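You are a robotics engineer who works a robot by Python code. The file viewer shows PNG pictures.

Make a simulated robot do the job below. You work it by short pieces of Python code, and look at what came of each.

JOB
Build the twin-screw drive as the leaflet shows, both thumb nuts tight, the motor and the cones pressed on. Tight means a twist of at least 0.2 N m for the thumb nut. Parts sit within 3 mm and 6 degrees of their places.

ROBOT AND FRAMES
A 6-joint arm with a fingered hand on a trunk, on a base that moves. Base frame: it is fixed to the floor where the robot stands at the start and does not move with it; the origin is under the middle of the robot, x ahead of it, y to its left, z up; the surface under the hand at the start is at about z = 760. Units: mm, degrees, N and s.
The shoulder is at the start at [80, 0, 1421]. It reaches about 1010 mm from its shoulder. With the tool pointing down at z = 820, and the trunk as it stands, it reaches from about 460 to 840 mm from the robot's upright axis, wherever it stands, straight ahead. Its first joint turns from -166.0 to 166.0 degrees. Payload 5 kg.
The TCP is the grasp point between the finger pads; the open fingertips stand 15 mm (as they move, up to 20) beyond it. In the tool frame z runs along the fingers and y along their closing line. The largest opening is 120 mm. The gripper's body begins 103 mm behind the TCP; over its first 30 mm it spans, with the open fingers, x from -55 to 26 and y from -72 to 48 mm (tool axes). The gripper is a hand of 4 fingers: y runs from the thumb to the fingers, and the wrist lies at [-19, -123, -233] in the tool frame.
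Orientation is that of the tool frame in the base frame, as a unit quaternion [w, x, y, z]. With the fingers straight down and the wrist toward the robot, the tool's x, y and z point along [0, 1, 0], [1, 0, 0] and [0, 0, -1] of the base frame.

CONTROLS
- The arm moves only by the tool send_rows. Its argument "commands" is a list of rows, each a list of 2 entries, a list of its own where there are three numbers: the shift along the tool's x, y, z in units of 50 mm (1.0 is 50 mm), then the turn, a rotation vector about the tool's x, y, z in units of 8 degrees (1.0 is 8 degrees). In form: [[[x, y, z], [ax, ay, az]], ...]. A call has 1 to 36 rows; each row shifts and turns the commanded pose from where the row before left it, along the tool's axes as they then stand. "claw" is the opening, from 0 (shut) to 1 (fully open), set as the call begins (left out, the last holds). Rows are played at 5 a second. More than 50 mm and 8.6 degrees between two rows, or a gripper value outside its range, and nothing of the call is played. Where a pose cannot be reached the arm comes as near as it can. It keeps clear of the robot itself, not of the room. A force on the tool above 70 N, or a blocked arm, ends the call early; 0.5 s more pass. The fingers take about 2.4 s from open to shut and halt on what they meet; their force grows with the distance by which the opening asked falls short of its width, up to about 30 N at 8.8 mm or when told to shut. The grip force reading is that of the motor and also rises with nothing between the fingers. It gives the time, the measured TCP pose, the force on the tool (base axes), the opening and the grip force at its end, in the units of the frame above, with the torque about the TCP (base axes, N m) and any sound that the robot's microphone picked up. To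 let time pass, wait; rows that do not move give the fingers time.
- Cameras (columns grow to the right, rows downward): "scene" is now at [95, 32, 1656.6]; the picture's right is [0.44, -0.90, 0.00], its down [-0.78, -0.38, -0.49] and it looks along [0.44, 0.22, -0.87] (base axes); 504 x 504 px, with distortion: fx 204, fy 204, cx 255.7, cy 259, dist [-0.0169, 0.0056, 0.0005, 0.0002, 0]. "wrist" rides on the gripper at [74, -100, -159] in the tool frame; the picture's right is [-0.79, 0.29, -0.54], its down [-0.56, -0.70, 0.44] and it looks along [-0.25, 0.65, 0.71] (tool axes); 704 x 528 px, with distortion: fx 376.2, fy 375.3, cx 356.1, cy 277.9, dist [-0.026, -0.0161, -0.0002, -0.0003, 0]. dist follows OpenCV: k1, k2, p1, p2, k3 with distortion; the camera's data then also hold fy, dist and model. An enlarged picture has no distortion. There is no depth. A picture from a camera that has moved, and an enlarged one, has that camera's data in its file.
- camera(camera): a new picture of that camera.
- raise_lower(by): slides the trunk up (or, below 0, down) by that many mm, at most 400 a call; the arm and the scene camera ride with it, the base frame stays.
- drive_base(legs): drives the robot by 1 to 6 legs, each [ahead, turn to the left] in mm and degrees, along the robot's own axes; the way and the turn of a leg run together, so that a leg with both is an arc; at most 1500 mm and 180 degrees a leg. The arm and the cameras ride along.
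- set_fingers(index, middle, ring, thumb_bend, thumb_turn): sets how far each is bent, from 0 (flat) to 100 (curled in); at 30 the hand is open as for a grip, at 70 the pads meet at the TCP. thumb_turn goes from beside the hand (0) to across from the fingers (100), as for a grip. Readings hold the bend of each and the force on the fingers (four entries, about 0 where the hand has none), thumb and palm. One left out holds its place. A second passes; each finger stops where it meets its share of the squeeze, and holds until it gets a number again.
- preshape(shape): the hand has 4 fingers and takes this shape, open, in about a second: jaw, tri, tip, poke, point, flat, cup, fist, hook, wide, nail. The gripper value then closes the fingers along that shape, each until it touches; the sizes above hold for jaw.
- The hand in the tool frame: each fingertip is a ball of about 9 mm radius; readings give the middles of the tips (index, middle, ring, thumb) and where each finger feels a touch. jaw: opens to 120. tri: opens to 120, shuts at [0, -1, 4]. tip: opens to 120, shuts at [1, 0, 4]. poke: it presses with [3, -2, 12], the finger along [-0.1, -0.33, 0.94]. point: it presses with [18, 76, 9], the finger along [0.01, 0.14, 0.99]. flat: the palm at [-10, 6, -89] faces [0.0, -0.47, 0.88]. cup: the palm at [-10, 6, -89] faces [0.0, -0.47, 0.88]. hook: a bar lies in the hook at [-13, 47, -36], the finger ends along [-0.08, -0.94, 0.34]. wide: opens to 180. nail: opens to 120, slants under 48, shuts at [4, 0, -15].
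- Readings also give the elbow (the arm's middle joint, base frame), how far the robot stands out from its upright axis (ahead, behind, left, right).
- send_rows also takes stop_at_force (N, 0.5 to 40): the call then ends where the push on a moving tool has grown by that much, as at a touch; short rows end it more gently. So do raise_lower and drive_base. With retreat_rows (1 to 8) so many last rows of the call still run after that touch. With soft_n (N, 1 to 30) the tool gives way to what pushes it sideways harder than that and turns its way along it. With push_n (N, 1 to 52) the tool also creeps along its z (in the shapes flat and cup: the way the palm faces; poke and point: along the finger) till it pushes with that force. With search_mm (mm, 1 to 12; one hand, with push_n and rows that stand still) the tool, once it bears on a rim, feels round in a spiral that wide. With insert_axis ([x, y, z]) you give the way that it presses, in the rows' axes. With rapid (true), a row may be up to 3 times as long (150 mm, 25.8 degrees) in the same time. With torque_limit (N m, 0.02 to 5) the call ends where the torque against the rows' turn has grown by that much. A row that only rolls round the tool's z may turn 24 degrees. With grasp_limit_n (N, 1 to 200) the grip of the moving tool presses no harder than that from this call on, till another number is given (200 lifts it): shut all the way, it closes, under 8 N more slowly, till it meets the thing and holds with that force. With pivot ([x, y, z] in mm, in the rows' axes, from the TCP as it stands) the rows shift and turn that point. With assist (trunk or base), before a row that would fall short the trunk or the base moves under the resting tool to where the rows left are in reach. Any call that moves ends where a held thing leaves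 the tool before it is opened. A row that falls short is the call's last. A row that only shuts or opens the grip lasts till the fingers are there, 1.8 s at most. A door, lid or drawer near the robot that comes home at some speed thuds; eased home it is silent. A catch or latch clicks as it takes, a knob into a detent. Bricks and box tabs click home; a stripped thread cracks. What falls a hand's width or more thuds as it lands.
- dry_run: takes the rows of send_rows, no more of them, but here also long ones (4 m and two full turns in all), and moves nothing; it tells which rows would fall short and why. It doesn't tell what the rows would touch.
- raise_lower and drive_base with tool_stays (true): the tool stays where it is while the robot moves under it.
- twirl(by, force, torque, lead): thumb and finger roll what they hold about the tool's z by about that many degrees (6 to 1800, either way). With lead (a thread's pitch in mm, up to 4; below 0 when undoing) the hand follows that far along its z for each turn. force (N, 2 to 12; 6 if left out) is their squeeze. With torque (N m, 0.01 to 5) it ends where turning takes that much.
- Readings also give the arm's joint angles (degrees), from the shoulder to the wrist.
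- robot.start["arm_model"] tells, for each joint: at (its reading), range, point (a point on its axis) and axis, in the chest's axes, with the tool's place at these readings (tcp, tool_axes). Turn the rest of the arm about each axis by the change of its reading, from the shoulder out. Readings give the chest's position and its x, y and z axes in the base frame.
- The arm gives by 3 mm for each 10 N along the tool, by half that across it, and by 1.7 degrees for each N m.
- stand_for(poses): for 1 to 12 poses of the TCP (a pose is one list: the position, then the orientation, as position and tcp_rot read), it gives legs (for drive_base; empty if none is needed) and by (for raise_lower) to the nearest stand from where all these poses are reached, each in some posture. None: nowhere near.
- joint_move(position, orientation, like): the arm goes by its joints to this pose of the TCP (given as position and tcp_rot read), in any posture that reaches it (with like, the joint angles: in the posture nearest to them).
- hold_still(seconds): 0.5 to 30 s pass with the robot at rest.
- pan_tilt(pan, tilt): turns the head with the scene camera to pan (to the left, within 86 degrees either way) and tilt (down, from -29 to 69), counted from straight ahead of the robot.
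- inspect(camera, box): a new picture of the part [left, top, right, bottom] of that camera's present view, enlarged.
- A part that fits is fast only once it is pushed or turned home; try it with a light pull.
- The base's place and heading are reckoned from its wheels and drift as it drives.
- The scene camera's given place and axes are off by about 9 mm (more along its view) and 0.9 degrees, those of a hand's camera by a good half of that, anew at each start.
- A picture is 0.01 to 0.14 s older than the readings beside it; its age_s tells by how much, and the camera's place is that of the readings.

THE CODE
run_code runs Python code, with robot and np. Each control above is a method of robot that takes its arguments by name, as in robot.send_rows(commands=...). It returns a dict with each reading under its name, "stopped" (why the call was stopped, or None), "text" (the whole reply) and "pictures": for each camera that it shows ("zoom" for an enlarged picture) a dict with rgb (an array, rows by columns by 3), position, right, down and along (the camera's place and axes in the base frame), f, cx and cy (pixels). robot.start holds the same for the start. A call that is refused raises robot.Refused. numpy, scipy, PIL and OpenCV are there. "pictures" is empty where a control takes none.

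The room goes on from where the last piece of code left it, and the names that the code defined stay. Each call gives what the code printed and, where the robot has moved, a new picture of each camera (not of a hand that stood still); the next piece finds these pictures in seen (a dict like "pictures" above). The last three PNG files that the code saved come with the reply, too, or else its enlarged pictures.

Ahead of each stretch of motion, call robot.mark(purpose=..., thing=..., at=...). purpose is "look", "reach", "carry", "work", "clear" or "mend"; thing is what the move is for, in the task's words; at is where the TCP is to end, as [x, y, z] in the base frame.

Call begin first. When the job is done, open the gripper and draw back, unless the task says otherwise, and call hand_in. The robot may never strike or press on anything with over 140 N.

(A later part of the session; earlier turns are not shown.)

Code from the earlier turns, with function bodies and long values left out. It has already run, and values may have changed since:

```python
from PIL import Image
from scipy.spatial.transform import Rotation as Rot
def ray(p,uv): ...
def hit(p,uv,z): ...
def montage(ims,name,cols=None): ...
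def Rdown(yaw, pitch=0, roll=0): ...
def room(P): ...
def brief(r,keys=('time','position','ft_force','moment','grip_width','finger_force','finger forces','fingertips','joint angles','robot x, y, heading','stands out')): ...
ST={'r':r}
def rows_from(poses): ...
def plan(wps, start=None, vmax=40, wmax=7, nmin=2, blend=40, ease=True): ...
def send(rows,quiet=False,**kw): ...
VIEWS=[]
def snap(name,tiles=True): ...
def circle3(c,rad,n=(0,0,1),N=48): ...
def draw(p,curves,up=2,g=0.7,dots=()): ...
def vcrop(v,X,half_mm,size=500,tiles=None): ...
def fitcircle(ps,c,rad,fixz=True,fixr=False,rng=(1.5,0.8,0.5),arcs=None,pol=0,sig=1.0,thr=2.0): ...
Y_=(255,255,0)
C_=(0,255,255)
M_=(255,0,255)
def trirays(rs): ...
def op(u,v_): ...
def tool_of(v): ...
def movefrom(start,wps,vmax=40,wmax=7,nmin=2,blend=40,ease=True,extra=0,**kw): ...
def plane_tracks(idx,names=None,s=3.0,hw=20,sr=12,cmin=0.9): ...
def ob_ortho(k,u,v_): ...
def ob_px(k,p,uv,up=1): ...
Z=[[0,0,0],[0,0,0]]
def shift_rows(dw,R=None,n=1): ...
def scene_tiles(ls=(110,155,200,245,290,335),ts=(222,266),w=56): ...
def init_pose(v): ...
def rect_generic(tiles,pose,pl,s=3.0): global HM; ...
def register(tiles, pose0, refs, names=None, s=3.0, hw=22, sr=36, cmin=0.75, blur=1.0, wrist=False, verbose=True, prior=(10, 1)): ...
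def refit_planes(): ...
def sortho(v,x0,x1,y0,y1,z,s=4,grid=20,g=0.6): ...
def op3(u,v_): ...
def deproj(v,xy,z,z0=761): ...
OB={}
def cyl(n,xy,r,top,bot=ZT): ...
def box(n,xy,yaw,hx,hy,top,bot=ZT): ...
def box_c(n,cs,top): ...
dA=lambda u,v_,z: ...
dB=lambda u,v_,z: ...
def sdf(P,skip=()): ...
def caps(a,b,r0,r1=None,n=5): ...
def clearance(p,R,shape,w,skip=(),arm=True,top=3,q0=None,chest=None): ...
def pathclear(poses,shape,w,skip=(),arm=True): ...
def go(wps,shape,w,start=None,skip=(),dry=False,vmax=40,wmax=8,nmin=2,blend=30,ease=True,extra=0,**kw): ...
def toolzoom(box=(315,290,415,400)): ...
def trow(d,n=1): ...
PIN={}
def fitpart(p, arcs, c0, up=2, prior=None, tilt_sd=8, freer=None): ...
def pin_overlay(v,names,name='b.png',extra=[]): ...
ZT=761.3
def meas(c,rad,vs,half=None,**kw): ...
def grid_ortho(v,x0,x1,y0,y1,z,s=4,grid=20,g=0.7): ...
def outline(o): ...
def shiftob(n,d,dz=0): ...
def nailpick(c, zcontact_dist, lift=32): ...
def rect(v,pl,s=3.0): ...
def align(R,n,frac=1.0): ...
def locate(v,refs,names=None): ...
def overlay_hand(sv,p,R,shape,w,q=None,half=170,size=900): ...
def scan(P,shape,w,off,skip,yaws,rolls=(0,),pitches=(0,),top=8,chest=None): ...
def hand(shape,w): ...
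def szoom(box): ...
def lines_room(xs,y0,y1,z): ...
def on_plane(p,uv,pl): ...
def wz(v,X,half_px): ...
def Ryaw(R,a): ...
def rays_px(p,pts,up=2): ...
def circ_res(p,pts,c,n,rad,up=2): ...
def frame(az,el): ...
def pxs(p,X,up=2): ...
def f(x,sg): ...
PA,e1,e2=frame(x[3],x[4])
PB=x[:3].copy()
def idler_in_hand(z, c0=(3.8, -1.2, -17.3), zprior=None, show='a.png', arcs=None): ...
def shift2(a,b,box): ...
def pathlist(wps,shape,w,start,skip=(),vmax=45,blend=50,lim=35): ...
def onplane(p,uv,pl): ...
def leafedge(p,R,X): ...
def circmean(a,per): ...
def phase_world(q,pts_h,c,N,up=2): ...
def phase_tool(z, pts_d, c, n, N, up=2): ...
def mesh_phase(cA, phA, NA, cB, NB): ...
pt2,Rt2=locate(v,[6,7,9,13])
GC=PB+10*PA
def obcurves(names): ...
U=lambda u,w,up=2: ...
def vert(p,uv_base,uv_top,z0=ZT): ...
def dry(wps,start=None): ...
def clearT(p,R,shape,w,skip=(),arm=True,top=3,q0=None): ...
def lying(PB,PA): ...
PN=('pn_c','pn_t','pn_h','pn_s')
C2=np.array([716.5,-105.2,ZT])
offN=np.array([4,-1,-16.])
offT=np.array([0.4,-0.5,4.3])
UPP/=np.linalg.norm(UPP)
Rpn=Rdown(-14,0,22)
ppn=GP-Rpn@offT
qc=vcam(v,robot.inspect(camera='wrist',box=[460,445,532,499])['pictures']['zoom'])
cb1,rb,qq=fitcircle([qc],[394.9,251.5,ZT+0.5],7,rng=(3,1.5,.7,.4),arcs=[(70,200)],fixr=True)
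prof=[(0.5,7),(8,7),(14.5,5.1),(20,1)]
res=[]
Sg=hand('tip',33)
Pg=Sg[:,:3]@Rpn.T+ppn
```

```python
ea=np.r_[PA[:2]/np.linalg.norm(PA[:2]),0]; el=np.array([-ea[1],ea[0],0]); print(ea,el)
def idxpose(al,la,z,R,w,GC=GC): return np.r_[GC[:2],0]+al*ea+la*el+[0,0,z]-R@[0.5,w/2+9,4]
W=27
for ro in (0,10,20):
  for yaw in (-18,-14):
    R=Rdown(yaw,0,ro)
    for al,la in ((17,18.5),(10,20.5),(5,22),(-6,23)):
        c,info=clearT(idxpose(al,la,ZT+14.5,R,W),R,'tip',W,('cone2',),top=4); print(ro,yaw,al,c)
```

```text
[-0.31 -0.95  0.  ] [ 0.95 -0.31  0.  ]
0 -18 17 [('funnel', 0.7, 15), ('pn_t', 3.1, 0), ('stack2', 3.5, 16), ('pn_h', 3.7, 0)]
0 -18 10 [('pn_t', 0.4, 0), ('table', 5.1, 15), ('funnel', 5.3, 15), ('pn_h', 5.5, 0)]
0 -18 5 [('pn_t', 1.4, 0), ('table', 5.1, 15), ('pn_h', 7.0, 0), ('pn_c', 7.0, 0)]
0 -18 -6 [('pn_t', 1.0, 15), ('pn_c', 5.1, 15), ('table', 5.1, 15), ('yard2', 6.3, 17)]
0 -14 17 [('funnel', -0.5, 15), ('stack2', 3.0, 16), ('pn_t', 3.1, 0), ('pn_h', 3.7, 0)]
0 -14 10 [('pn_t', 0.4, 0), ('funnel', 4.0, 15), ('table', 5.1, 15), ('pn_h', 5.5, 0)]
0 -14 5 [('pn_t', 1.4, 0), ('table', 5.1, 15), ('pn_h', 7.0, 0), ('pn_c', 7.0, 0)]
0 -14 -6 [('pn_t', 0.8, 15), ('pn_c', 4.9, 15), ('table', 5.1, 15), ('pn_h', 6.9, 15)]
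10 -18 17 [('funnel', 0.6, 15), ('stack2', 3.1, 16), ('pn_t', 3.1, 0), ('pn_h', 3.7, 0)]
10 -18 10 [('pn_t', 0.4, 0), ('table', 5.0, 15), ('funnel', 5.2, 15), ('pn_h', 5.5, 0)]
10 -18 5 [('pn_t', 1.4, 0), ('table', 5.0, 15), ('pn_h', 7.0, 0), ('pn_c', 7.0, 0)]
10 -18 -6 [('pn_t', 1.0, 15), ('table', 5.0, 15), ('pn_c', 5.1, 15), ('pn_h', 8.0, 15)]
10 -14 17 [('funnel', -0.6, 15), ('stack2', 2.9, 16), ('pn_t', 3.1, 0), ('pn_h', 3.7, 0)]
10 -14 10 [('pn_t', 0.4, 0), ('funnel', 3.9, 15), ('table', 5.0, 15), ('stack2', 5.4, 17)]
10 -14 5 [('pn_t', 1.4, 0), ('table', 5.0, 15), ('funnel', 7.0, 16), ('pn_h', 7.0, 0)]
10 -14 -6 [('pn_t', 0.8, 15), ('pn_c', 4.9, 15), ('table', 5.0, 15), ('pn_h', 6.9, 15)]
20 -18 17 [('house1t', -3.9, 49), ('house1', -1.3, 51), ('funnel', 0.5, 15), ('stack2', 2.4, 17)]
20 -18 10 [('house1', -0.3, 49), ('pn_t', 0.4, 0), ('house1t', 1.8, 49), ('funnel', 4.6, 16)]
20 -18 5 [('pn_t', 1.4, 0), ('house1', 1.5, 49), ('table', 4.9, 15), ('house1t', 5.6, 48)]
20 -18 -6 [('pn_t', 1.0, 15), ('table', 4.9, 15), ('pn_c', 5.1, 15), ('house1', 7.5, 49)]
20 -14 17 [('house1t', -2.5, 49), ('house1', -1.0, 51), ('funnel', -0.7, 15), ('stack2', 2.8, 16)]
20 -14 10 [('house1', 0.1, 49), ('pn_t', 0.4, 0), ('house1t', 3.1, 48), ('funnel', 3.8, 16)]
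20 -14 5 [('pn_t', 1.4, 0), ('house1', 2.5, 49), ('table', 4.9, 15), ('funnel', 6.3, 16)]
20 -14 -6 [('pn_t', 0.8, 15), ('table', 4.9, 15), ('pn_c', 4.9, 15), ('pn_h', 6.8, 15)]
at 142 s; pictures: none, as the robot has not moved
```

```python
st=(pt2-Rt2[:,2]*24,Rt2)
W=25; Rs=Rdown(-18,-6,8); ps=idxpose(17,18.5,ZT+14.5,Rs,W); print(ps,clearT(ps,Rs,'tip',W,('cone2',),top=5))
ph=ps+[0,2,68]
print(clearT(ph,Rs,'tip',120,top=3))
robot.mark(purpose='clear',thing='second idler',at=st[0].round(0).tolist())
r=send([Z,Z]+trow([0,0,-8],1)+trow([0,0,-16],1),claw=24/120)
vA=snap('i2_placed'); ptA,RtA=locate(vA,[6,7,9,13]); print(ptA)
qA=vcrop(vA,np.r_[(PIN['idlL'][:2]+PIN['idlR'][:2])/2,793],40,700)
Image.fromarray(draw(qA,[(circle3(np.r_[PIN[n][:2],zz_],rr),col) for n in ('idlL','idlR') for zz_,rr,col in ((801.3,7.5,Y_),(791.3,11.5,C_))],1,0.6)).save('b.png')
robot.mark(purpose='mend',thing='fallen pinion',at=ps.round(0).tolist())
r=go([(ptA+[15,-8,45],None),((560,150,865),Rdown(0,-3,4)),(ph,Rs)],'nail',24,start=(ptA,RtA),vmax=45,blend=50)
r=robot.preshape(shape='tip'); ST['r']=r; brief(r)
v=snap('pn_high')
try: pt,Rt=locate(v,[1,2,5,16],names=('leaf2','green'))
except Exception as e: print(e); init_pose(v); pt,Rt=tool_of(v)
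print(pt,ph)
def pncurves(PB,PA): return [(circle3(PB+hh*PA,rr,PA),col) for hh,rr,col in ((0,7.5,Y_),(6.7,11.55,C_),(13.3,11.55,C_),(24,6,M_),(35.5,2,M_))]
def conecurves(C): return [(circle3(np.r_[C[:2],C[2]+hh],rr),Y_) for hh,rr in ((0.5,6.9),(9,6.9),(20,1))]
q=wz(v,GC+[5,-3,0],60)
Image.fromarray(draw(q,pncurves(PB,PA)+conecurves(C2),2,0.6)).save('a.png')
```

```text
[ 688.69 -116.07  781.9 ] ([('pn_t', 3.1, 0), ('pn_h', 3.7, 0), ('funnel', 4.8, 15), ('table', 5.5, 0), ('spiret', 5.6, 8)], 'q=[ 20.   5. 112.   8. -87.   2.] err=0')
([('spiret', 28.5, 0), ('spire', 34.7, 0), ('mast0', 46.2, 59)], 'q=[ 20.   9. 120.   8. -98.   3.] err=0')
stopped: None | time=143.6 position=[367.1, 377.5, 808.2] ft_force=[0.2, 0.0, -0.6] moment=[0.0, -0.02, -0.03] grip_width=24.6 finger_force=0.0 finger forces=[0.0, 0.0, 0.1, 0.0, 0.0, 0.1] fingertips=[[3.5, 21.4, -15.1], [-12.1, -4.1, -56.2], [-33.3, -8.1, -66.3], [2.4, -22.7, -18.0]] joint angles=[-83.0, -4.0, 0.0, 125.3, -35.9, -100.7, 55.7] robot x, y, heading=[132.3, 2.3, -0.0] stands out=[308.0, 296.0, 429.0, 338.0]
reg n 46 inl 46 med 0.03 [ 0.35  0.08  0.04 -0.02 -0.01  0.05]
[367.94 377.83 808.37]
rows 16 worst (('idl2h', 17.5, 15), array([368., 378., 808.])) ikerr 0.0 q5 min -105.0 q3 max 142.0 max dq 10.0
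stopped: None | time=147.2 position=[688.6, -114.9, 852.1] ft_force=[0.3, 0.6, 0.6] moment=[-0.03, -0.01, -0.01] grip_width=24.6 finger_force=0.1 finger forces=[0.0, 0.1, 0.0, 0.0, 0.0, 0.1] fingertips=[[3.5, 21.4, -15.1], [-12.1, -4.1, -56.2], [-33.3, -8.1, -66.3], [2.4, -22.7, -18.0]] joint angles=[20.3, 9.6, 0.0, 119.7, 7.9, -98.2, 3.6] robot x, y, heading=[132.3, 2.3, -0.0] stands out=[634.0, 296.0, 338.0, 338.0]
stopped: None | time=148.1 position=[688.4, -114.4, 852.0] ft_force=[0.2, -0.3, -0.2] moment=[-0.02, 0.01, -0.01] grip_width=117.2 finger_force=0.0 finger forces=[0.0, 0.0, 0.0, 0.0, 0.1, 0.0] fingertips=[[-0.1, 66.6, 3.6], [-12.1, -4.1, -56.2], [-33.3, -8.1, -66.3], [1.2, -67.4, 3.1]] joint angles=[20.2, 9.4, 0.0, 119.9, 7.7, -98.1, 3.6] robot x, y, heading=[132.3, 2.3, -0.0] stands out=[635.0, 296.0, 338.0, 338.0]
reg n 52 inl 52 med 0.04 [-1.14 -0.34  0.06  0.14 -0.17  0.05]
[ 686.54 -115.21  852.  ] [ 688.69 -114.07  849.9 ]
at 148 s; pictures: scene, wrist, b.png, a.png
```

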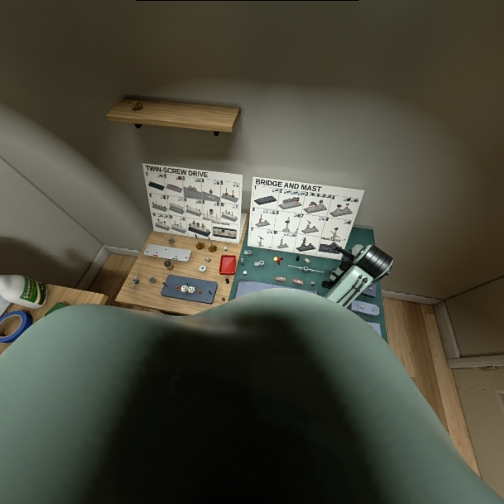

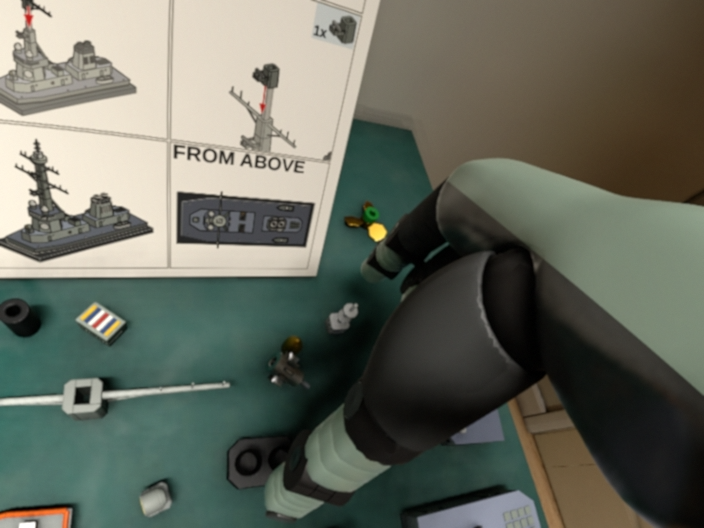

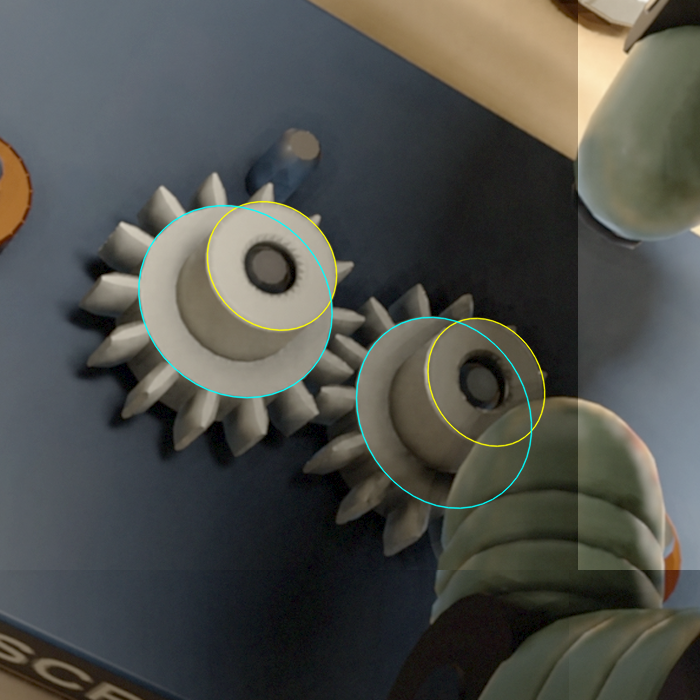

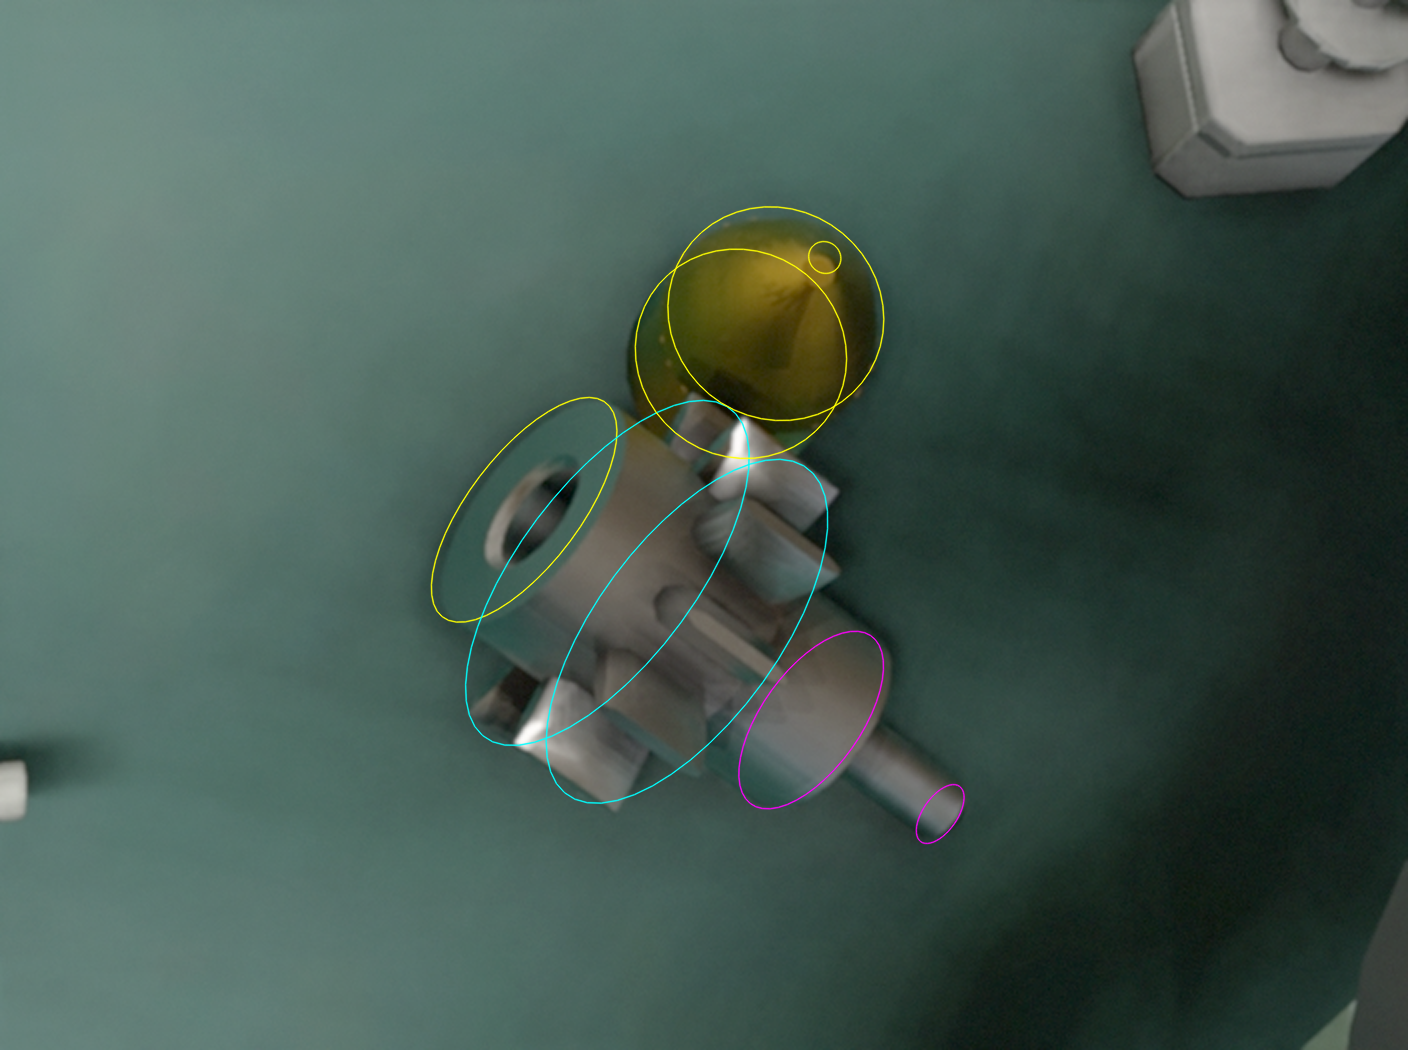

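```python
C2=np.array([715.7,-104.9,ZT]); cyl('cone2',C2,7,772); cyl('cone2t',C2,4.5,781.5)
ps=idxpose(17,18.3,ZT+14.5,Rs,W)
r=send([Z]*2+rows_from(plan([(ps+[0,0,24],Rs)],(pt,Rt),vmax=8)),claw=25/120)
print(r['fingertips'])
v=snap('pn_low')
pt,Rt=locate(v,[1,2,5,16,len(VIEWS)-2],names=('leaf2','green')); print(pt,ps+[0,0,24],np.degrees(Rot.from_matrix(Rt@Rs.T).as_rotvec()))
ft=np.array(r['fingertips']); 
def fr(X): d=np.array(X)-GC; return np.array([d@ea,d@el,X[2]-ZT])
print('index',fr(pt+Rt@ft[0]),'thumb',fr(pt+Rt@ft[3]),'cone',fr(C2))
q=wz(v,GC+[5,-6,5],70)
Image.fromarray(draw(q,pncurves(PB,PA)+conecurves(C2)+[(circle3(np.r_[(pt+Rt@ft[k])[:2],ZT+14.5],9),(255,0,0)) for k in (0,3)],2,0.6)).save('a.png')
```

```text
stopped: None | time=152.4 position=[688.8, -115.2, 805.0] ft_force=[0.3, -0.5, 0.3] moment=[0.0, 0.03, -0.03] grip_width=27.0 finger_force=0.1 finger forces=[0.1, 0.0, 0.1, 0.0, 0.0, 0.0] fingertips=[[0.9, 20.9, 4.1], [-10.5, -4.5, -55.9], [-33.3, -8.1, -66.3], [0.4, -21.8, 3.1]] joint angles=[20.3, 6.5, 0.0, 114.8, 7.9, -90.4, 2.0] robot x, y, heading=[132.3, 2.3, -0.0] stands out=[618.0, 296.0, 338.0, 338.0]
[[0.9, 20.9, 4.1], [-10.5, -4.5, -55.9], [-33.3, -8.1, -66.3], [0.4, -21.8, 3.1]]
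reg n 71 inl 71 med 0.02 [-1.04 -0.6  -0.07  0.23 -0.18  0.05]
[ 688.48 -115.71  805.05] [ 688.5  -116.01  805.9 ] [ 0.02 -0.1   0.38]
index [16.18 17.58 37.71] thumb [ 17.79 -24.78  42.98] cone [-0.61 19.75  0.  ]
at 152 s; pictures: scene, wrist, a.png
```

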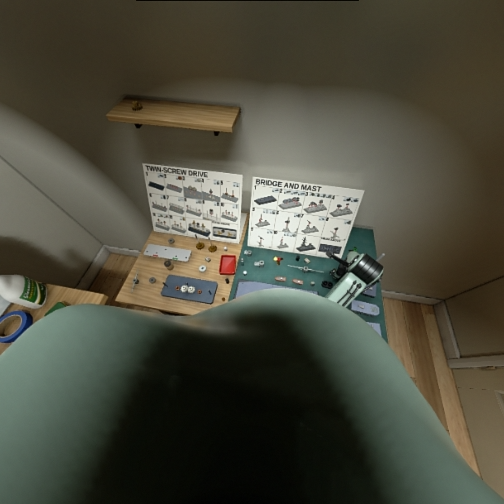

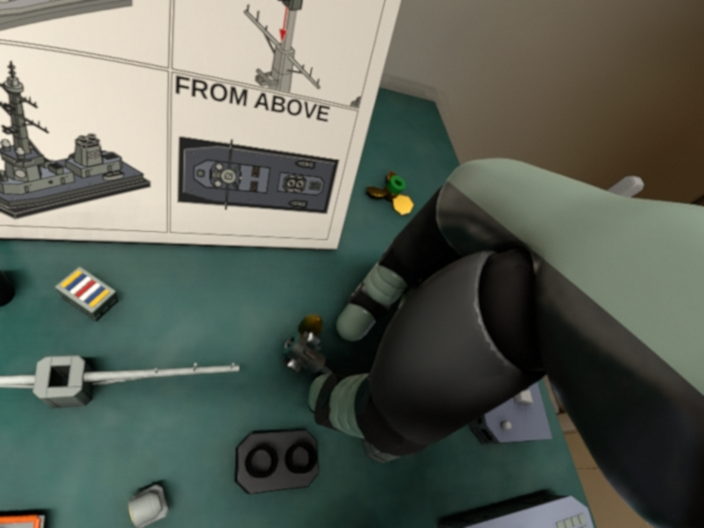

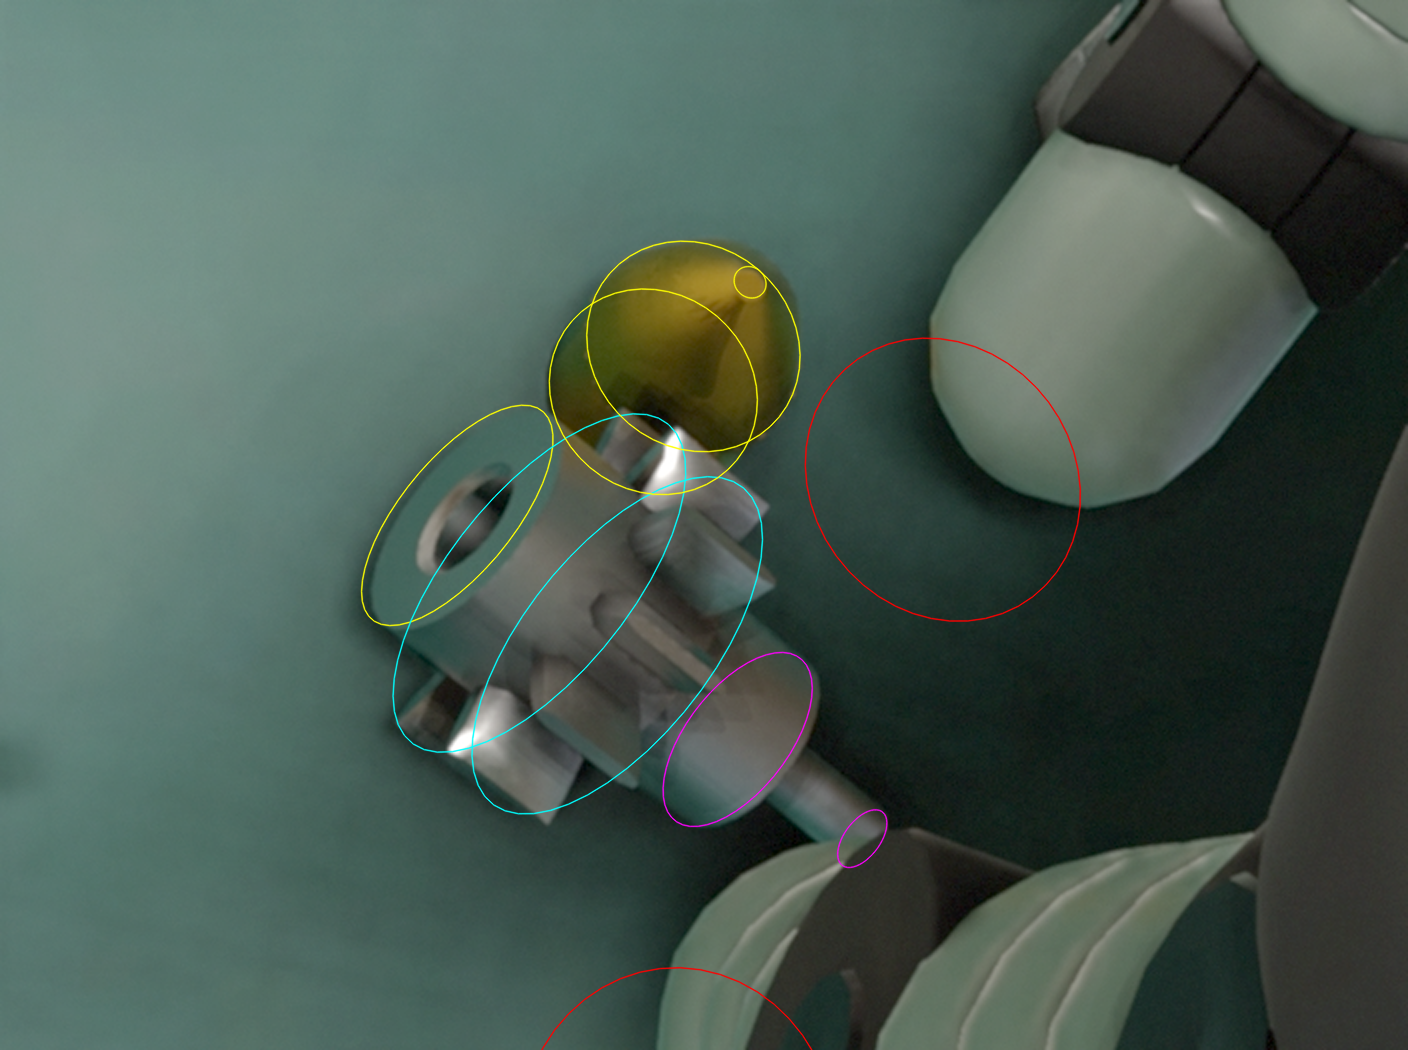

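```python
def idxto(al,la,hh,R,ft0): return np.r_[GC[:2],ZT]+al*ea+la*el+[0,0,hh]-R@ft0
f0=ft[0]
r=movefrom((pt,Rt),[(idxto(17.4,18.4,24,Rt,f0),Rt),(idxto(17.4,18.4,14.3,Rt,f0),Rt),(idxto(10,20.0,14.3,Rt,f0),Rt),(idxto(5,21.0,14.3,Rt,f0),Rt)],vmax=4.5,blend=2,stop_at_force=3.5)
print(r['touch'])
v=snap('pn_push1')
pt,Rt=locate(v,[1,2,5,16,len(VIEWS)-3,len(VIEWS)-2],names=('leaf2','green'))
ft=np.array(r['fingertips']); print('index',fr(pt+Rt@ft[0]),'thumb',fr(pt+Rt@ft[3]))
q=wz(v,GC+[8,0,5],70)
Image.fromarray(draw(q,pncurves(PB,PA)+conecurves(C2),2,0.6)).save('a.png')
```

```text
stopped: None | time=154.7 position=[695.6, -106.9, 781.5] ft_force=[-0.7, 0.3, 0.1] moment=[-0.01, -0.01, 0.02] grip_width=27.1 finger_force=0.1 finger forces=[0.1, 0.0, 0.1, 0.0, 0.0, 0.0] fingertips=[[0.9, 20.9, 4.1], [-10.5, -4.5, -55.9], [-33.3, -8.1, -66.3], [0.4, -21.8, 3.1]] joint angles=[18.7, 5.7, 0.0, 111.6, 7.0, -86.2, 2.9] robot x, y, heading=[132.3, 2.3, -0.0] stands out=[625.0, 296.0, 338.0, 338.0]
Traceback (most recent call last):
  File "code144", line 4, in <module>
    print(r['touch'])
          ~^^^^^^^^^
KeyError: 'touch'
at 155 s; pictures: scene, wrist
```

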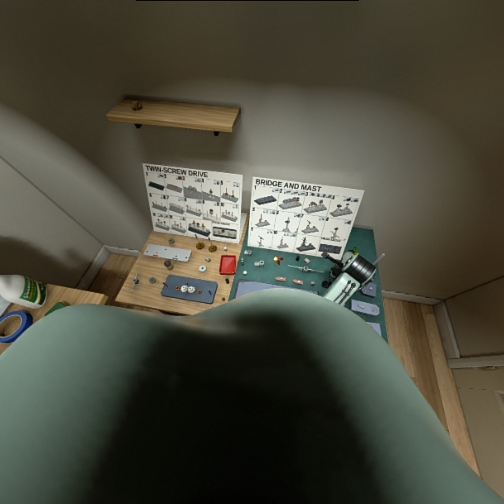

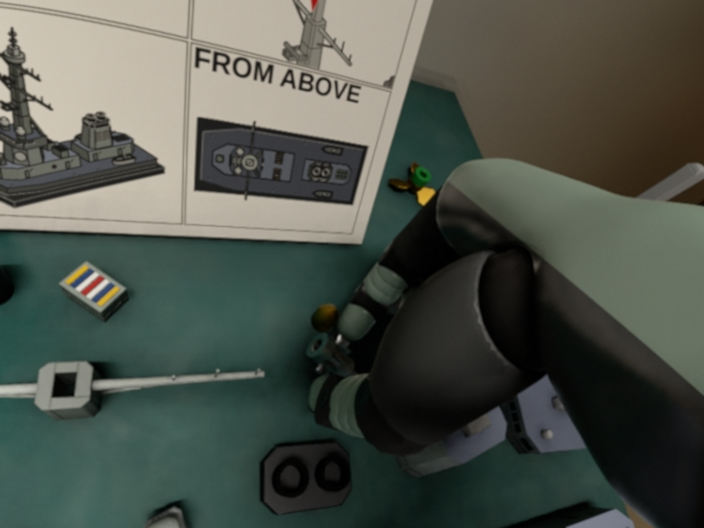

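```python
v=snap('pn_push1')
pt,Rt=locate(v,[1,2,5,16,len(VIEWS)-3,len(VIEWS)-2],names=('leaf2','green'))
ft=np.array(r['fingertips']); print('index',fr(pt+Rt@ft[0]),'thumb',fr(pt+Rt@ft[3]))
q=wz(v,GC+[8,0,5],70)
Image.fromarray(draw(q,pncurves(PB,PA)+conecurves(C2),2,0.6)).save('a.png')
```

```text
reg n 85 inl 85 med 0.01 [-1.46  0.47  0.11  0.16 -0.17  0.04]
index [ 4.84 21.06 14.54] thumb [  6.41 -21.3   19.77]
at 155 s; pictures: a.png
```

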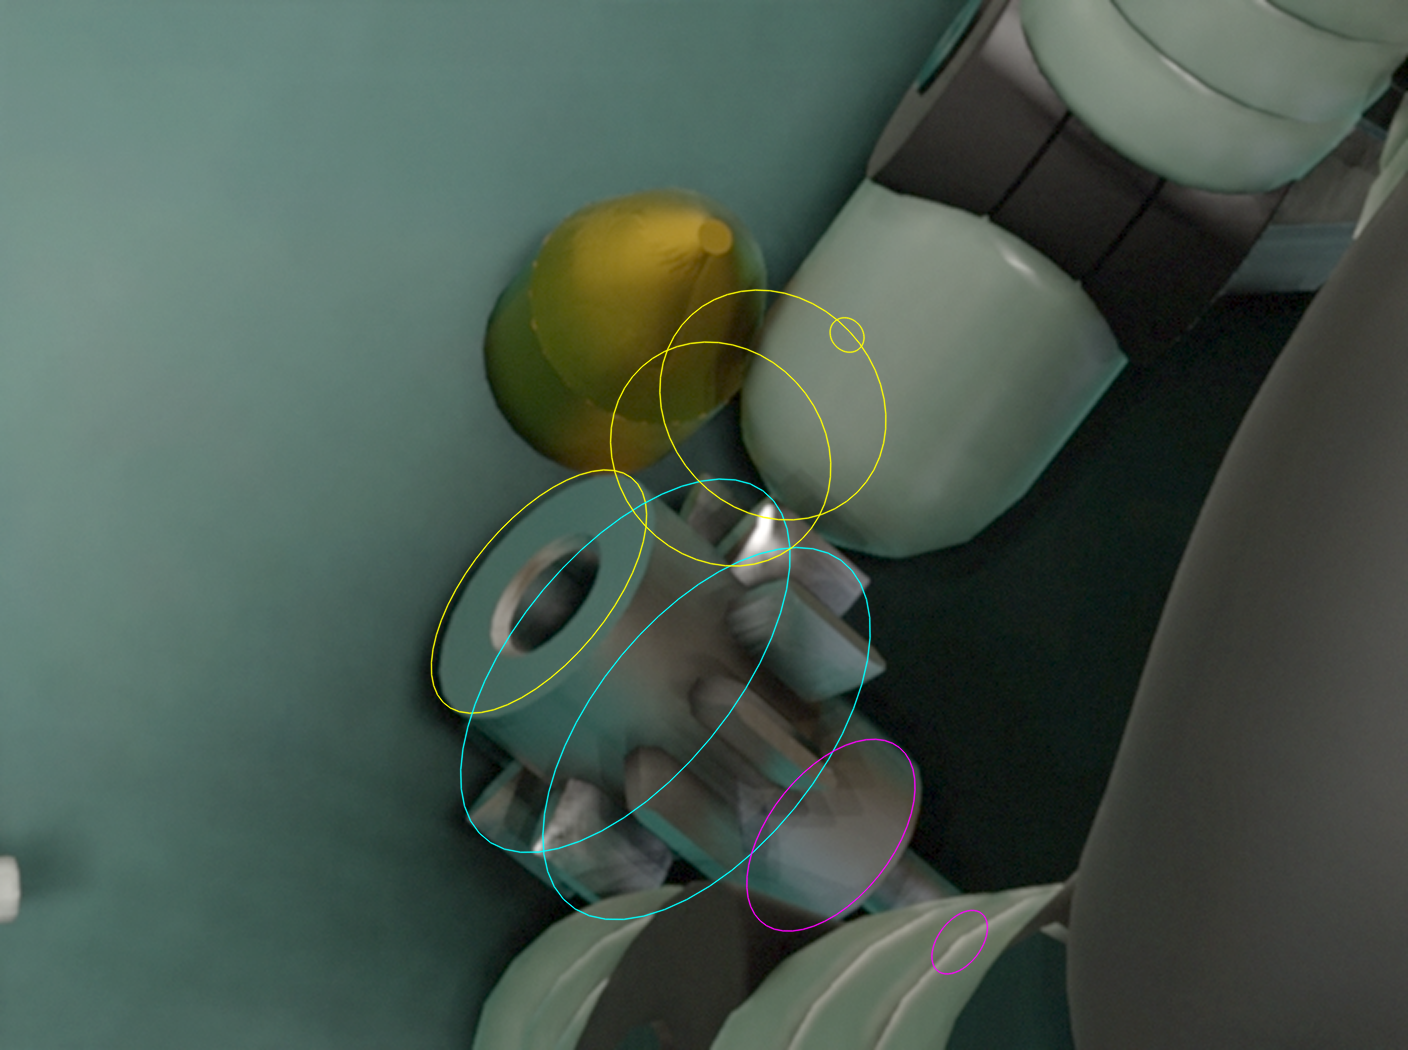

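```python
def oncyl(p,uv,PB,PA,rad):
    o=np.asarray(p['position']); d=ray(p,uv); w=o-PB; dp=d-(d@PA)*PA; wp=w-(w@PA)*PA
    a,b,c=dp@dp,2*dp@wp,wp@wp-rad**2; disc=b*b-4*a*c; t=(-b-np.sqrt(max(disc,0)))/(2*a); X=o+t*d-PB
    return round(X@PA,1),round(np.degrees(np.arctan2(X@UPP,X@el)),1),disc>0
def onpl(p,uv,hh):
    o=np.asarray(p['position']); d=ray(p,uv); c=PB+hh*PA; X=o+d*((c-o)@PA)/(d@PA)-c
    return round(np.linalg.norm(X),1),round(np.degrees(np.arctan2(X@UPP,X@el)),1)
for u in [(768,505),(870,580),(797,582),(885,665),(705,473),(535,850),(468,818)]: print(u,oncyl(q,U(*u),PB,PA,12),onpl(q,U(*u),7.2),onpl(q,U(*u),14.3))
print(fr(hit(q,U(715,237),ZT+20)))
```

```text
(768, 505) (np.float64(4.6), np.float64(52.7), np.True_) (np.float64(11.1), np.float64(31.1)) (np.float64(16.3), np.float64(-15.8))
(870, 580) (np.float64(13.7), np.float64(42.2), np.True_) (np.float64(17.1), np.float64(77.6)) (np.float64(11.9), np.float64(37.8))
(797, 582) (np.float64(6.9), np.float64(71.0), np.True_) (np.float64(11.7), np.float64(69.5)) (np.float64(9.9), np.float64(6.8))
(885, 665) (np.float64(14.2), np.float64(72.6), np.True_) (np.float64(20.6), np.float64(94.7)) (np.float64(11.9), np.float64(72.2))
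(705, 473) (np.float64(-0.6), np.float64(62.4), np.True_) (np.float64(12.5), np.float64(-4.8)) (np.float64(22.1), np.float64(-31.9))
(535, 850) (np.float64(5.9), np.float64(174.3), np.True_) (np.float64(11.1), np.float64(-176.5)) (np.float64(13.0), np.float64(-119.6))
(468, 818) (np.float64(2.7), np.float64(-176.6), np.True_) (np.float64(11.8), np.float64(-138.8)) (np.float64(19.3), np.float64(-102.1))
[-9.49 20.92 20.  ]
at 155 s; pictures: none, as the robot has not moved
```

```python
GP=PB+10.6*PA+5.0*UPP; Rg=Rdown(-16.5,1.2,20); pg=GP-Rg@[0.5,-0.45,3.9]
OB.pop('cone2');OB.pop('cone2t'); print(clearT(pg,Rg,'tip',24,PN,top=4))
r=movefrom((pt,Rt),[(idxto(-2.5,21.5,14.5,Rt,f0),Rt),(pg,Rg)],vmax=3.5,wmax=3.5,blend=0.5,stop_at_force=3.5)
v=snap('pn_grasp')
pt,Rt=locate(v,[1,2,5,16,len(VIEWS)-4,len(VIEWS)-3,len(VIEWS)-2],names=('leaf2','green'))
ft=np.array(r['fingertips'])
def pf(X): d=np.array(X)-PB; return np.array([d@PA,d@el,d@UPP])
print('index',pf(pt+Rt@ft[0]),'thumb',pf(pt+Rt@ft[3]),r.get('touch'))
q=wz(v,GC+[8,3,5],70)
Image.fromarray(draw(q,pncurves(PB+0.4*PA,PA),2,0.6)).save('a.png')
```

```text
([('house1', 4.0, 49), ('table', 5.6, 15), ('house1t', 8.4, 48), ('funnel', 10.1, 16)], 'q=[ 26.   1. 112.  22. -76.  -0.] err=0')
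stopped: None | time=156.7 position=[696.7, -105.9, 780.1] ft_force=[-0.4, 0.8, 0.7] moment=[-0.04, 0.03, -0.03] grip_width=27.1 finger_force=0.1 finger forces=[0.1, 0.0, 0.1, 0.0, 0.1, 0.0] fingertips=[[0.9, 20.9, 4.1], [-10.5, -4.5, -55.9], [-33.3, -8.1, -66.3], [0.4, -21.8, 3.1]] joint angles=[25.5, 1.1, 0.0, 111.8, 21.3, -76.6, 0.2] robot x, y, heading=[132.3, 2.3, -0.0] stands out=[618.0, 296.0, 338.0, 338.0]
reg n 170 inl 170 med 0.02 [-0.82  0.19 -0.24  0.06 -0.22 -0.05]
index [11.13 21.29  5.  ] thumb [ 12.54 -21.4    5.81] None
at 157 s; pictures: scene, wrist, a.png
```

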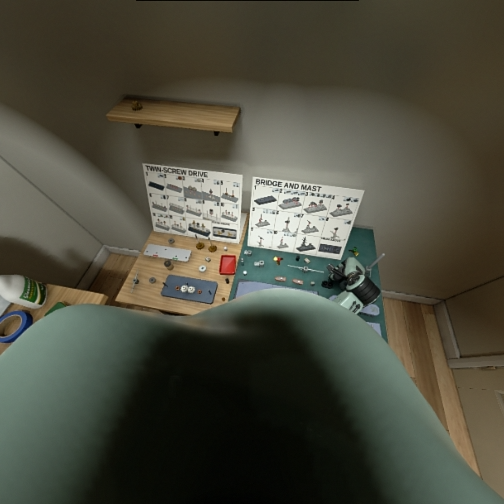

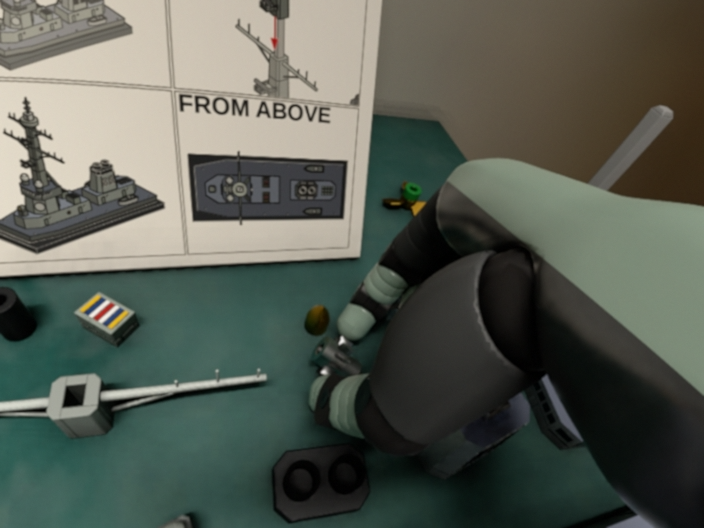

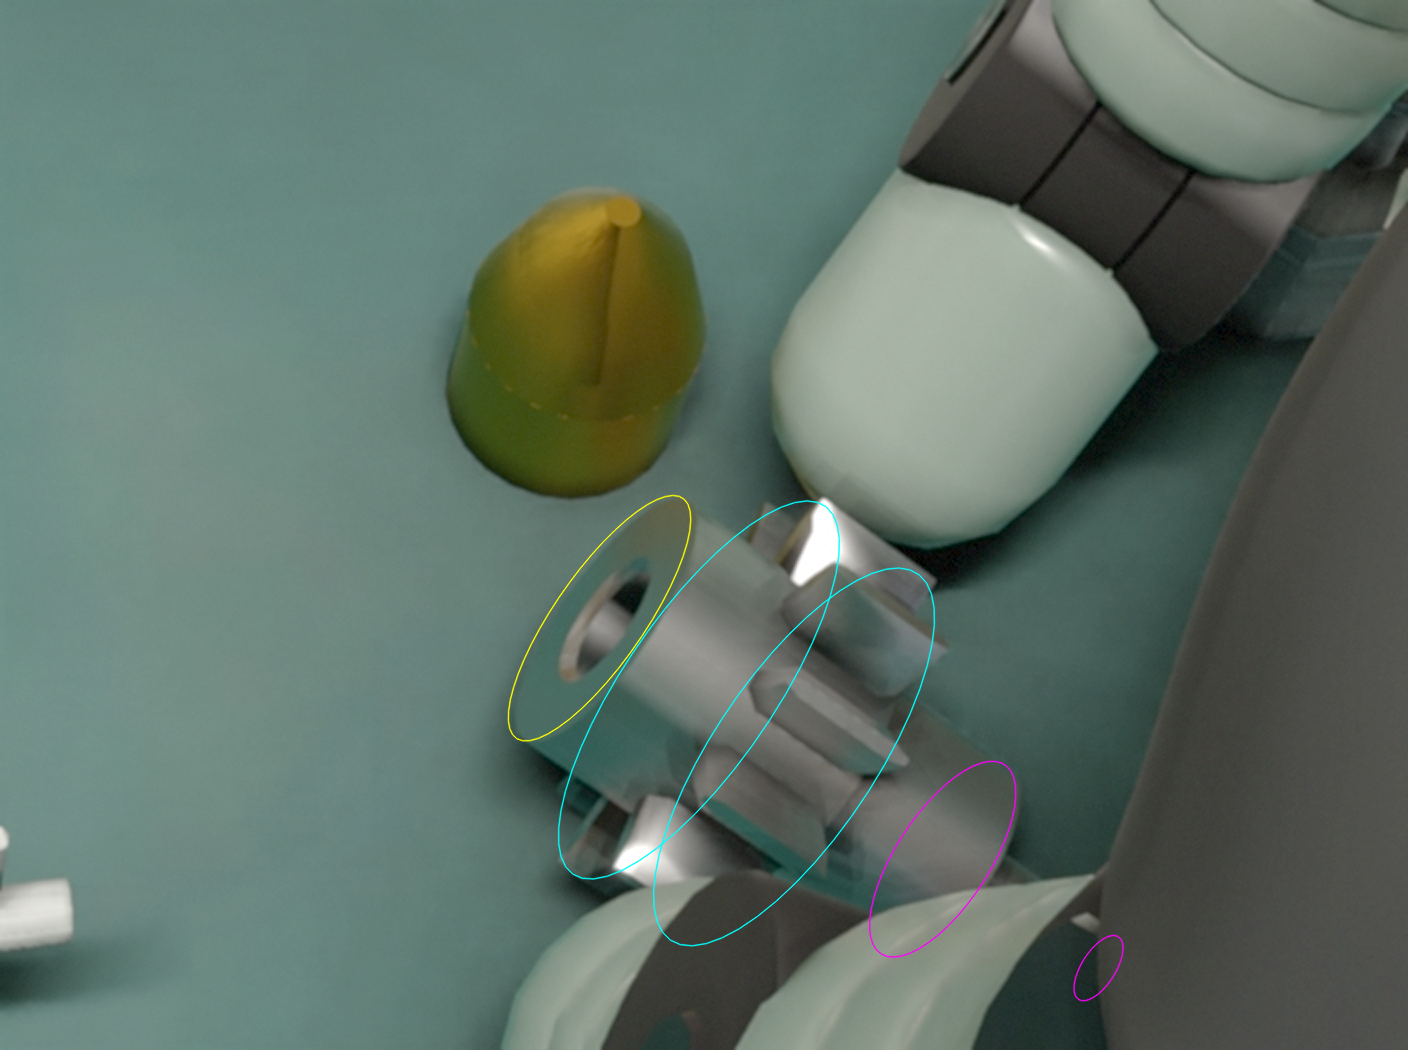

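```python
C2=hit(q,U(622,211),ZT+20); C2[2]=ZT; print(C2); cyl('cone2',C2,7,772); cyl('cone2t',C2,4.5,781.5)
r=send(shift_rows(-1.3*PA-0.4*UPP,Rt,1)+[Z])
r=send([Z]*5,claw=0,grasp_limit_n=7)
v=snap('pn_closed')
pt,Rt=locate(v,[1,2,5,16,len(VIEWS)-4,len(VIEWS)-3,len(VIEWS)-2],names=('leaf2','green'))
ft=np.array(r['fingertips'])
print('index',pf(pt+Rt@ft[0]),'thumb',pf(pt+Rt@ft[3]),r.get('touch'))
if r.get('touch'): print([pf(pt+Rt@np.array(t)) for t in r['touch'] if t])
q=wz(v,GC+[8,3,5],70)
Image.fromarray(draw(q,pncurves(PB+0.4*PA,PA),2,0.6)).save('a.png')
```

```text
[721.92 -90.1  761.3 ]
stopped: None | time=157.3 position=[697.1, -102.0, 779.8] ft_force=[0.4, -0.9, 0.5] moment=[0.02, 0.01, 0.03] grip_width=27.1 finger_force=0.0 finger forces=[0.0, 0.1, 0.1, 0.0, 0.1, 0.0] fingertips=[[0.9, 20.9, 4.1], [-10.5, -4.5, -55.9], [-33.3, -8.1, -66.3], [0.4, -21.8, 3.1]] joint angles=[25.1, 1.1, 0.0, 111.9, 21.0, -76.5, 0.5] robot x, y, heading=[132.3, 2.3, -0.0] stands out=[619.0, 296.0, 338.0, 338.0]
stopped: None | time=159.1 position=[697.0, -102.2, 780.2] ft_force=[-0.1, 0.1, 1.1] moment=[0.01, 0.03, 0.02] grip_width=17.8 finger_force=7.0 finger forces=[6.3, 0.0, 0.0, 0.0, 6.4, 0.0] fingertips=[[2.1, 16.5, 4.8], [-10.8, -3.2, -68.2], [-33.0, -6.8, -76.2], [-0.2, -16.9, 3.3]] joint angles=[25.2, 1.1, 0.0, 111.9, 21.0, -76.6, 0.5] robot x, y, heading=[132.3, 2.3, -0.0] stands out=[616.0, 296.0, 338.0, 338.0]
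reg n 160 inl 158 med 0.01 [-1.01 -0.42 -0.63  0.27 -0.31 -0.01]
index [ 7.75 16.93  3.98] thumb [ 10.76 -16.42   5.4 ] [[1.0, 11.1, 5.9], None, None, [0.2, -10.1, 5.0]]
[array([ 9.04, 11.56,  2.91]), array([10.3 , -9.62,  3.72])]
at 159 s; pictures: scene, wrist, a.png
```

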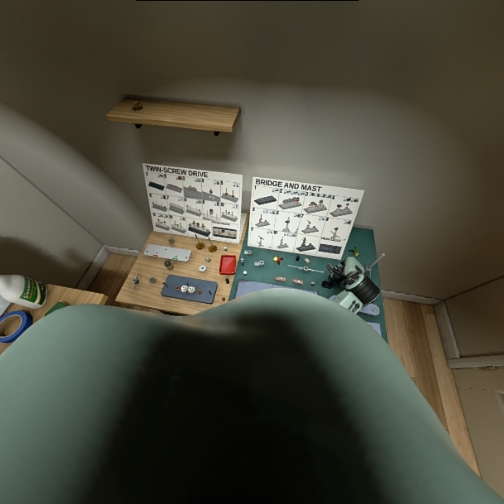

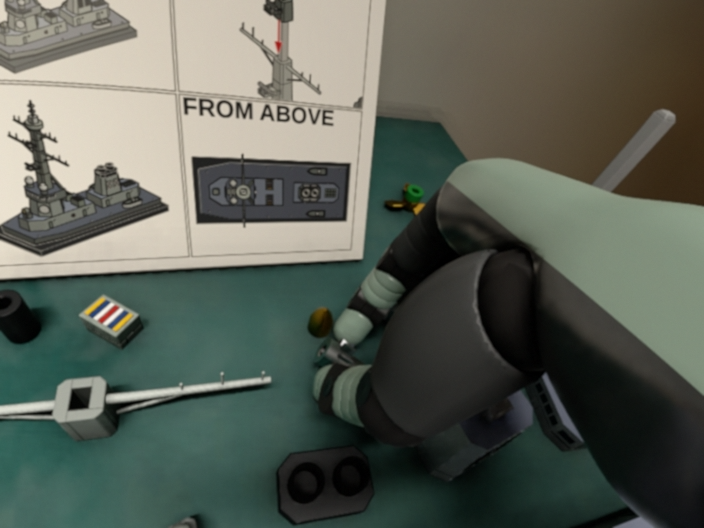

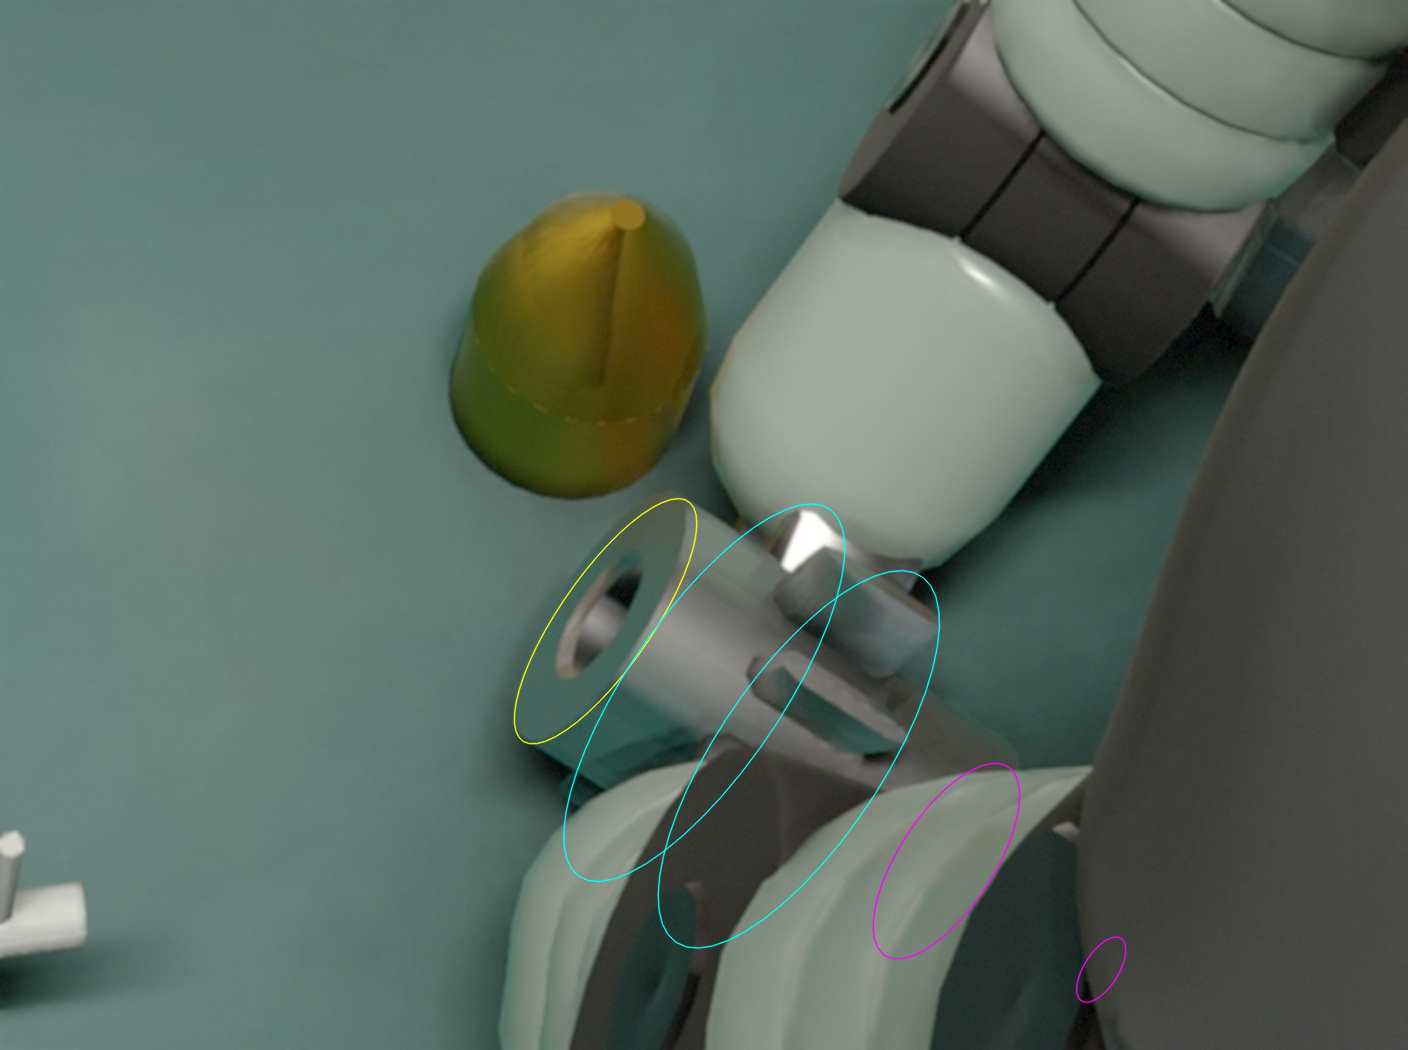

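```python
z0=toolzoom((295,300,405,410))
r=send(shift_rows([0,0,11],Rt,3)); print(r.get('touch'))
z1=toolzoom((295,300,405,410))
r=robot.hold_still(seconds=1.0); ST['r']=r; brief(r); print(r.get('touch'))
z2=toolzoom((295,300,405,410))
PBt=Rt.T@(PB-0.2*PA-pt); PAt=Rt.T@PA; print(PBt,PAt)
montage([draw(zz_,pncurves(PBt,PAt)[:1],1,0.6) for zz_ in (z0,z1,z2)],'a.png',2)
print(shift2(z0,z1,(160,200,290,290)),shift2(z1,z2,(160,200,290,290)))
```

```text
stopped: None | time=160.1 position=[696.0, -103.2, 792.0] ft_force=[0.1, 0.4, -0.3] moment=[0.0, 0.03, 0.03] grip_width=17.3 finger_force=7.3 finger forces=[5.4, 0.1, 0.0, 0.0, 5.5, 0.1] fingertips=[[2.1, 16.5, 4.8], [-11.0, -2.2, -68.7], [-33.5, -5.4, -77.6], [-0.2, -16.9, 3.3]] joint angles=[25.2, 1.5, 0.0, 113.3, 20.9, -78.3, 1.2] robot x, y, heading=[132.3, 2.3, -0.0] stands out=[615.0, 296.0, 338.0, 338.0]
[[0.6, 11.0, 5.3], None, None, [0.5, -10.0, 5.3]]
stopped: None | time=161.1 position=[696.0, -103.1, 792.0] ft_force=[-0.7, 0.0, 0.3] moment=[-0.02, -0.02, -0.01] grip_width=17.3 finger_force=6.8 finger forces=[5.5, 0.0, 0.0, 0.1, 5.5, 0.1] fingertips=[[2.1, 16.5, 4.8], [-11.0, -2.2, -68.7], [-33.5, -5.4, -77.6], [-0.2, -16.9, 3.3]] joint angles=[25.2, 1.5, 0.0, 113.3, 20.9, -78.3, 1.2] robot x, y, heading=[132.3, 2.3, -0.0] stands out=[615.0, 296.0, 338.0, 338.0]
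[[1.3, 10.7, 4.6], None, None, [0.2, -10.5, 5.0]]
[10.68 -0.25  8.15] [-1.   -0.02  0.06]
(-1.22, 3.91, 0.85) (-0.04, 0.08, 1.0)
at 161 s; pictures: scene, wrist, a.png
```

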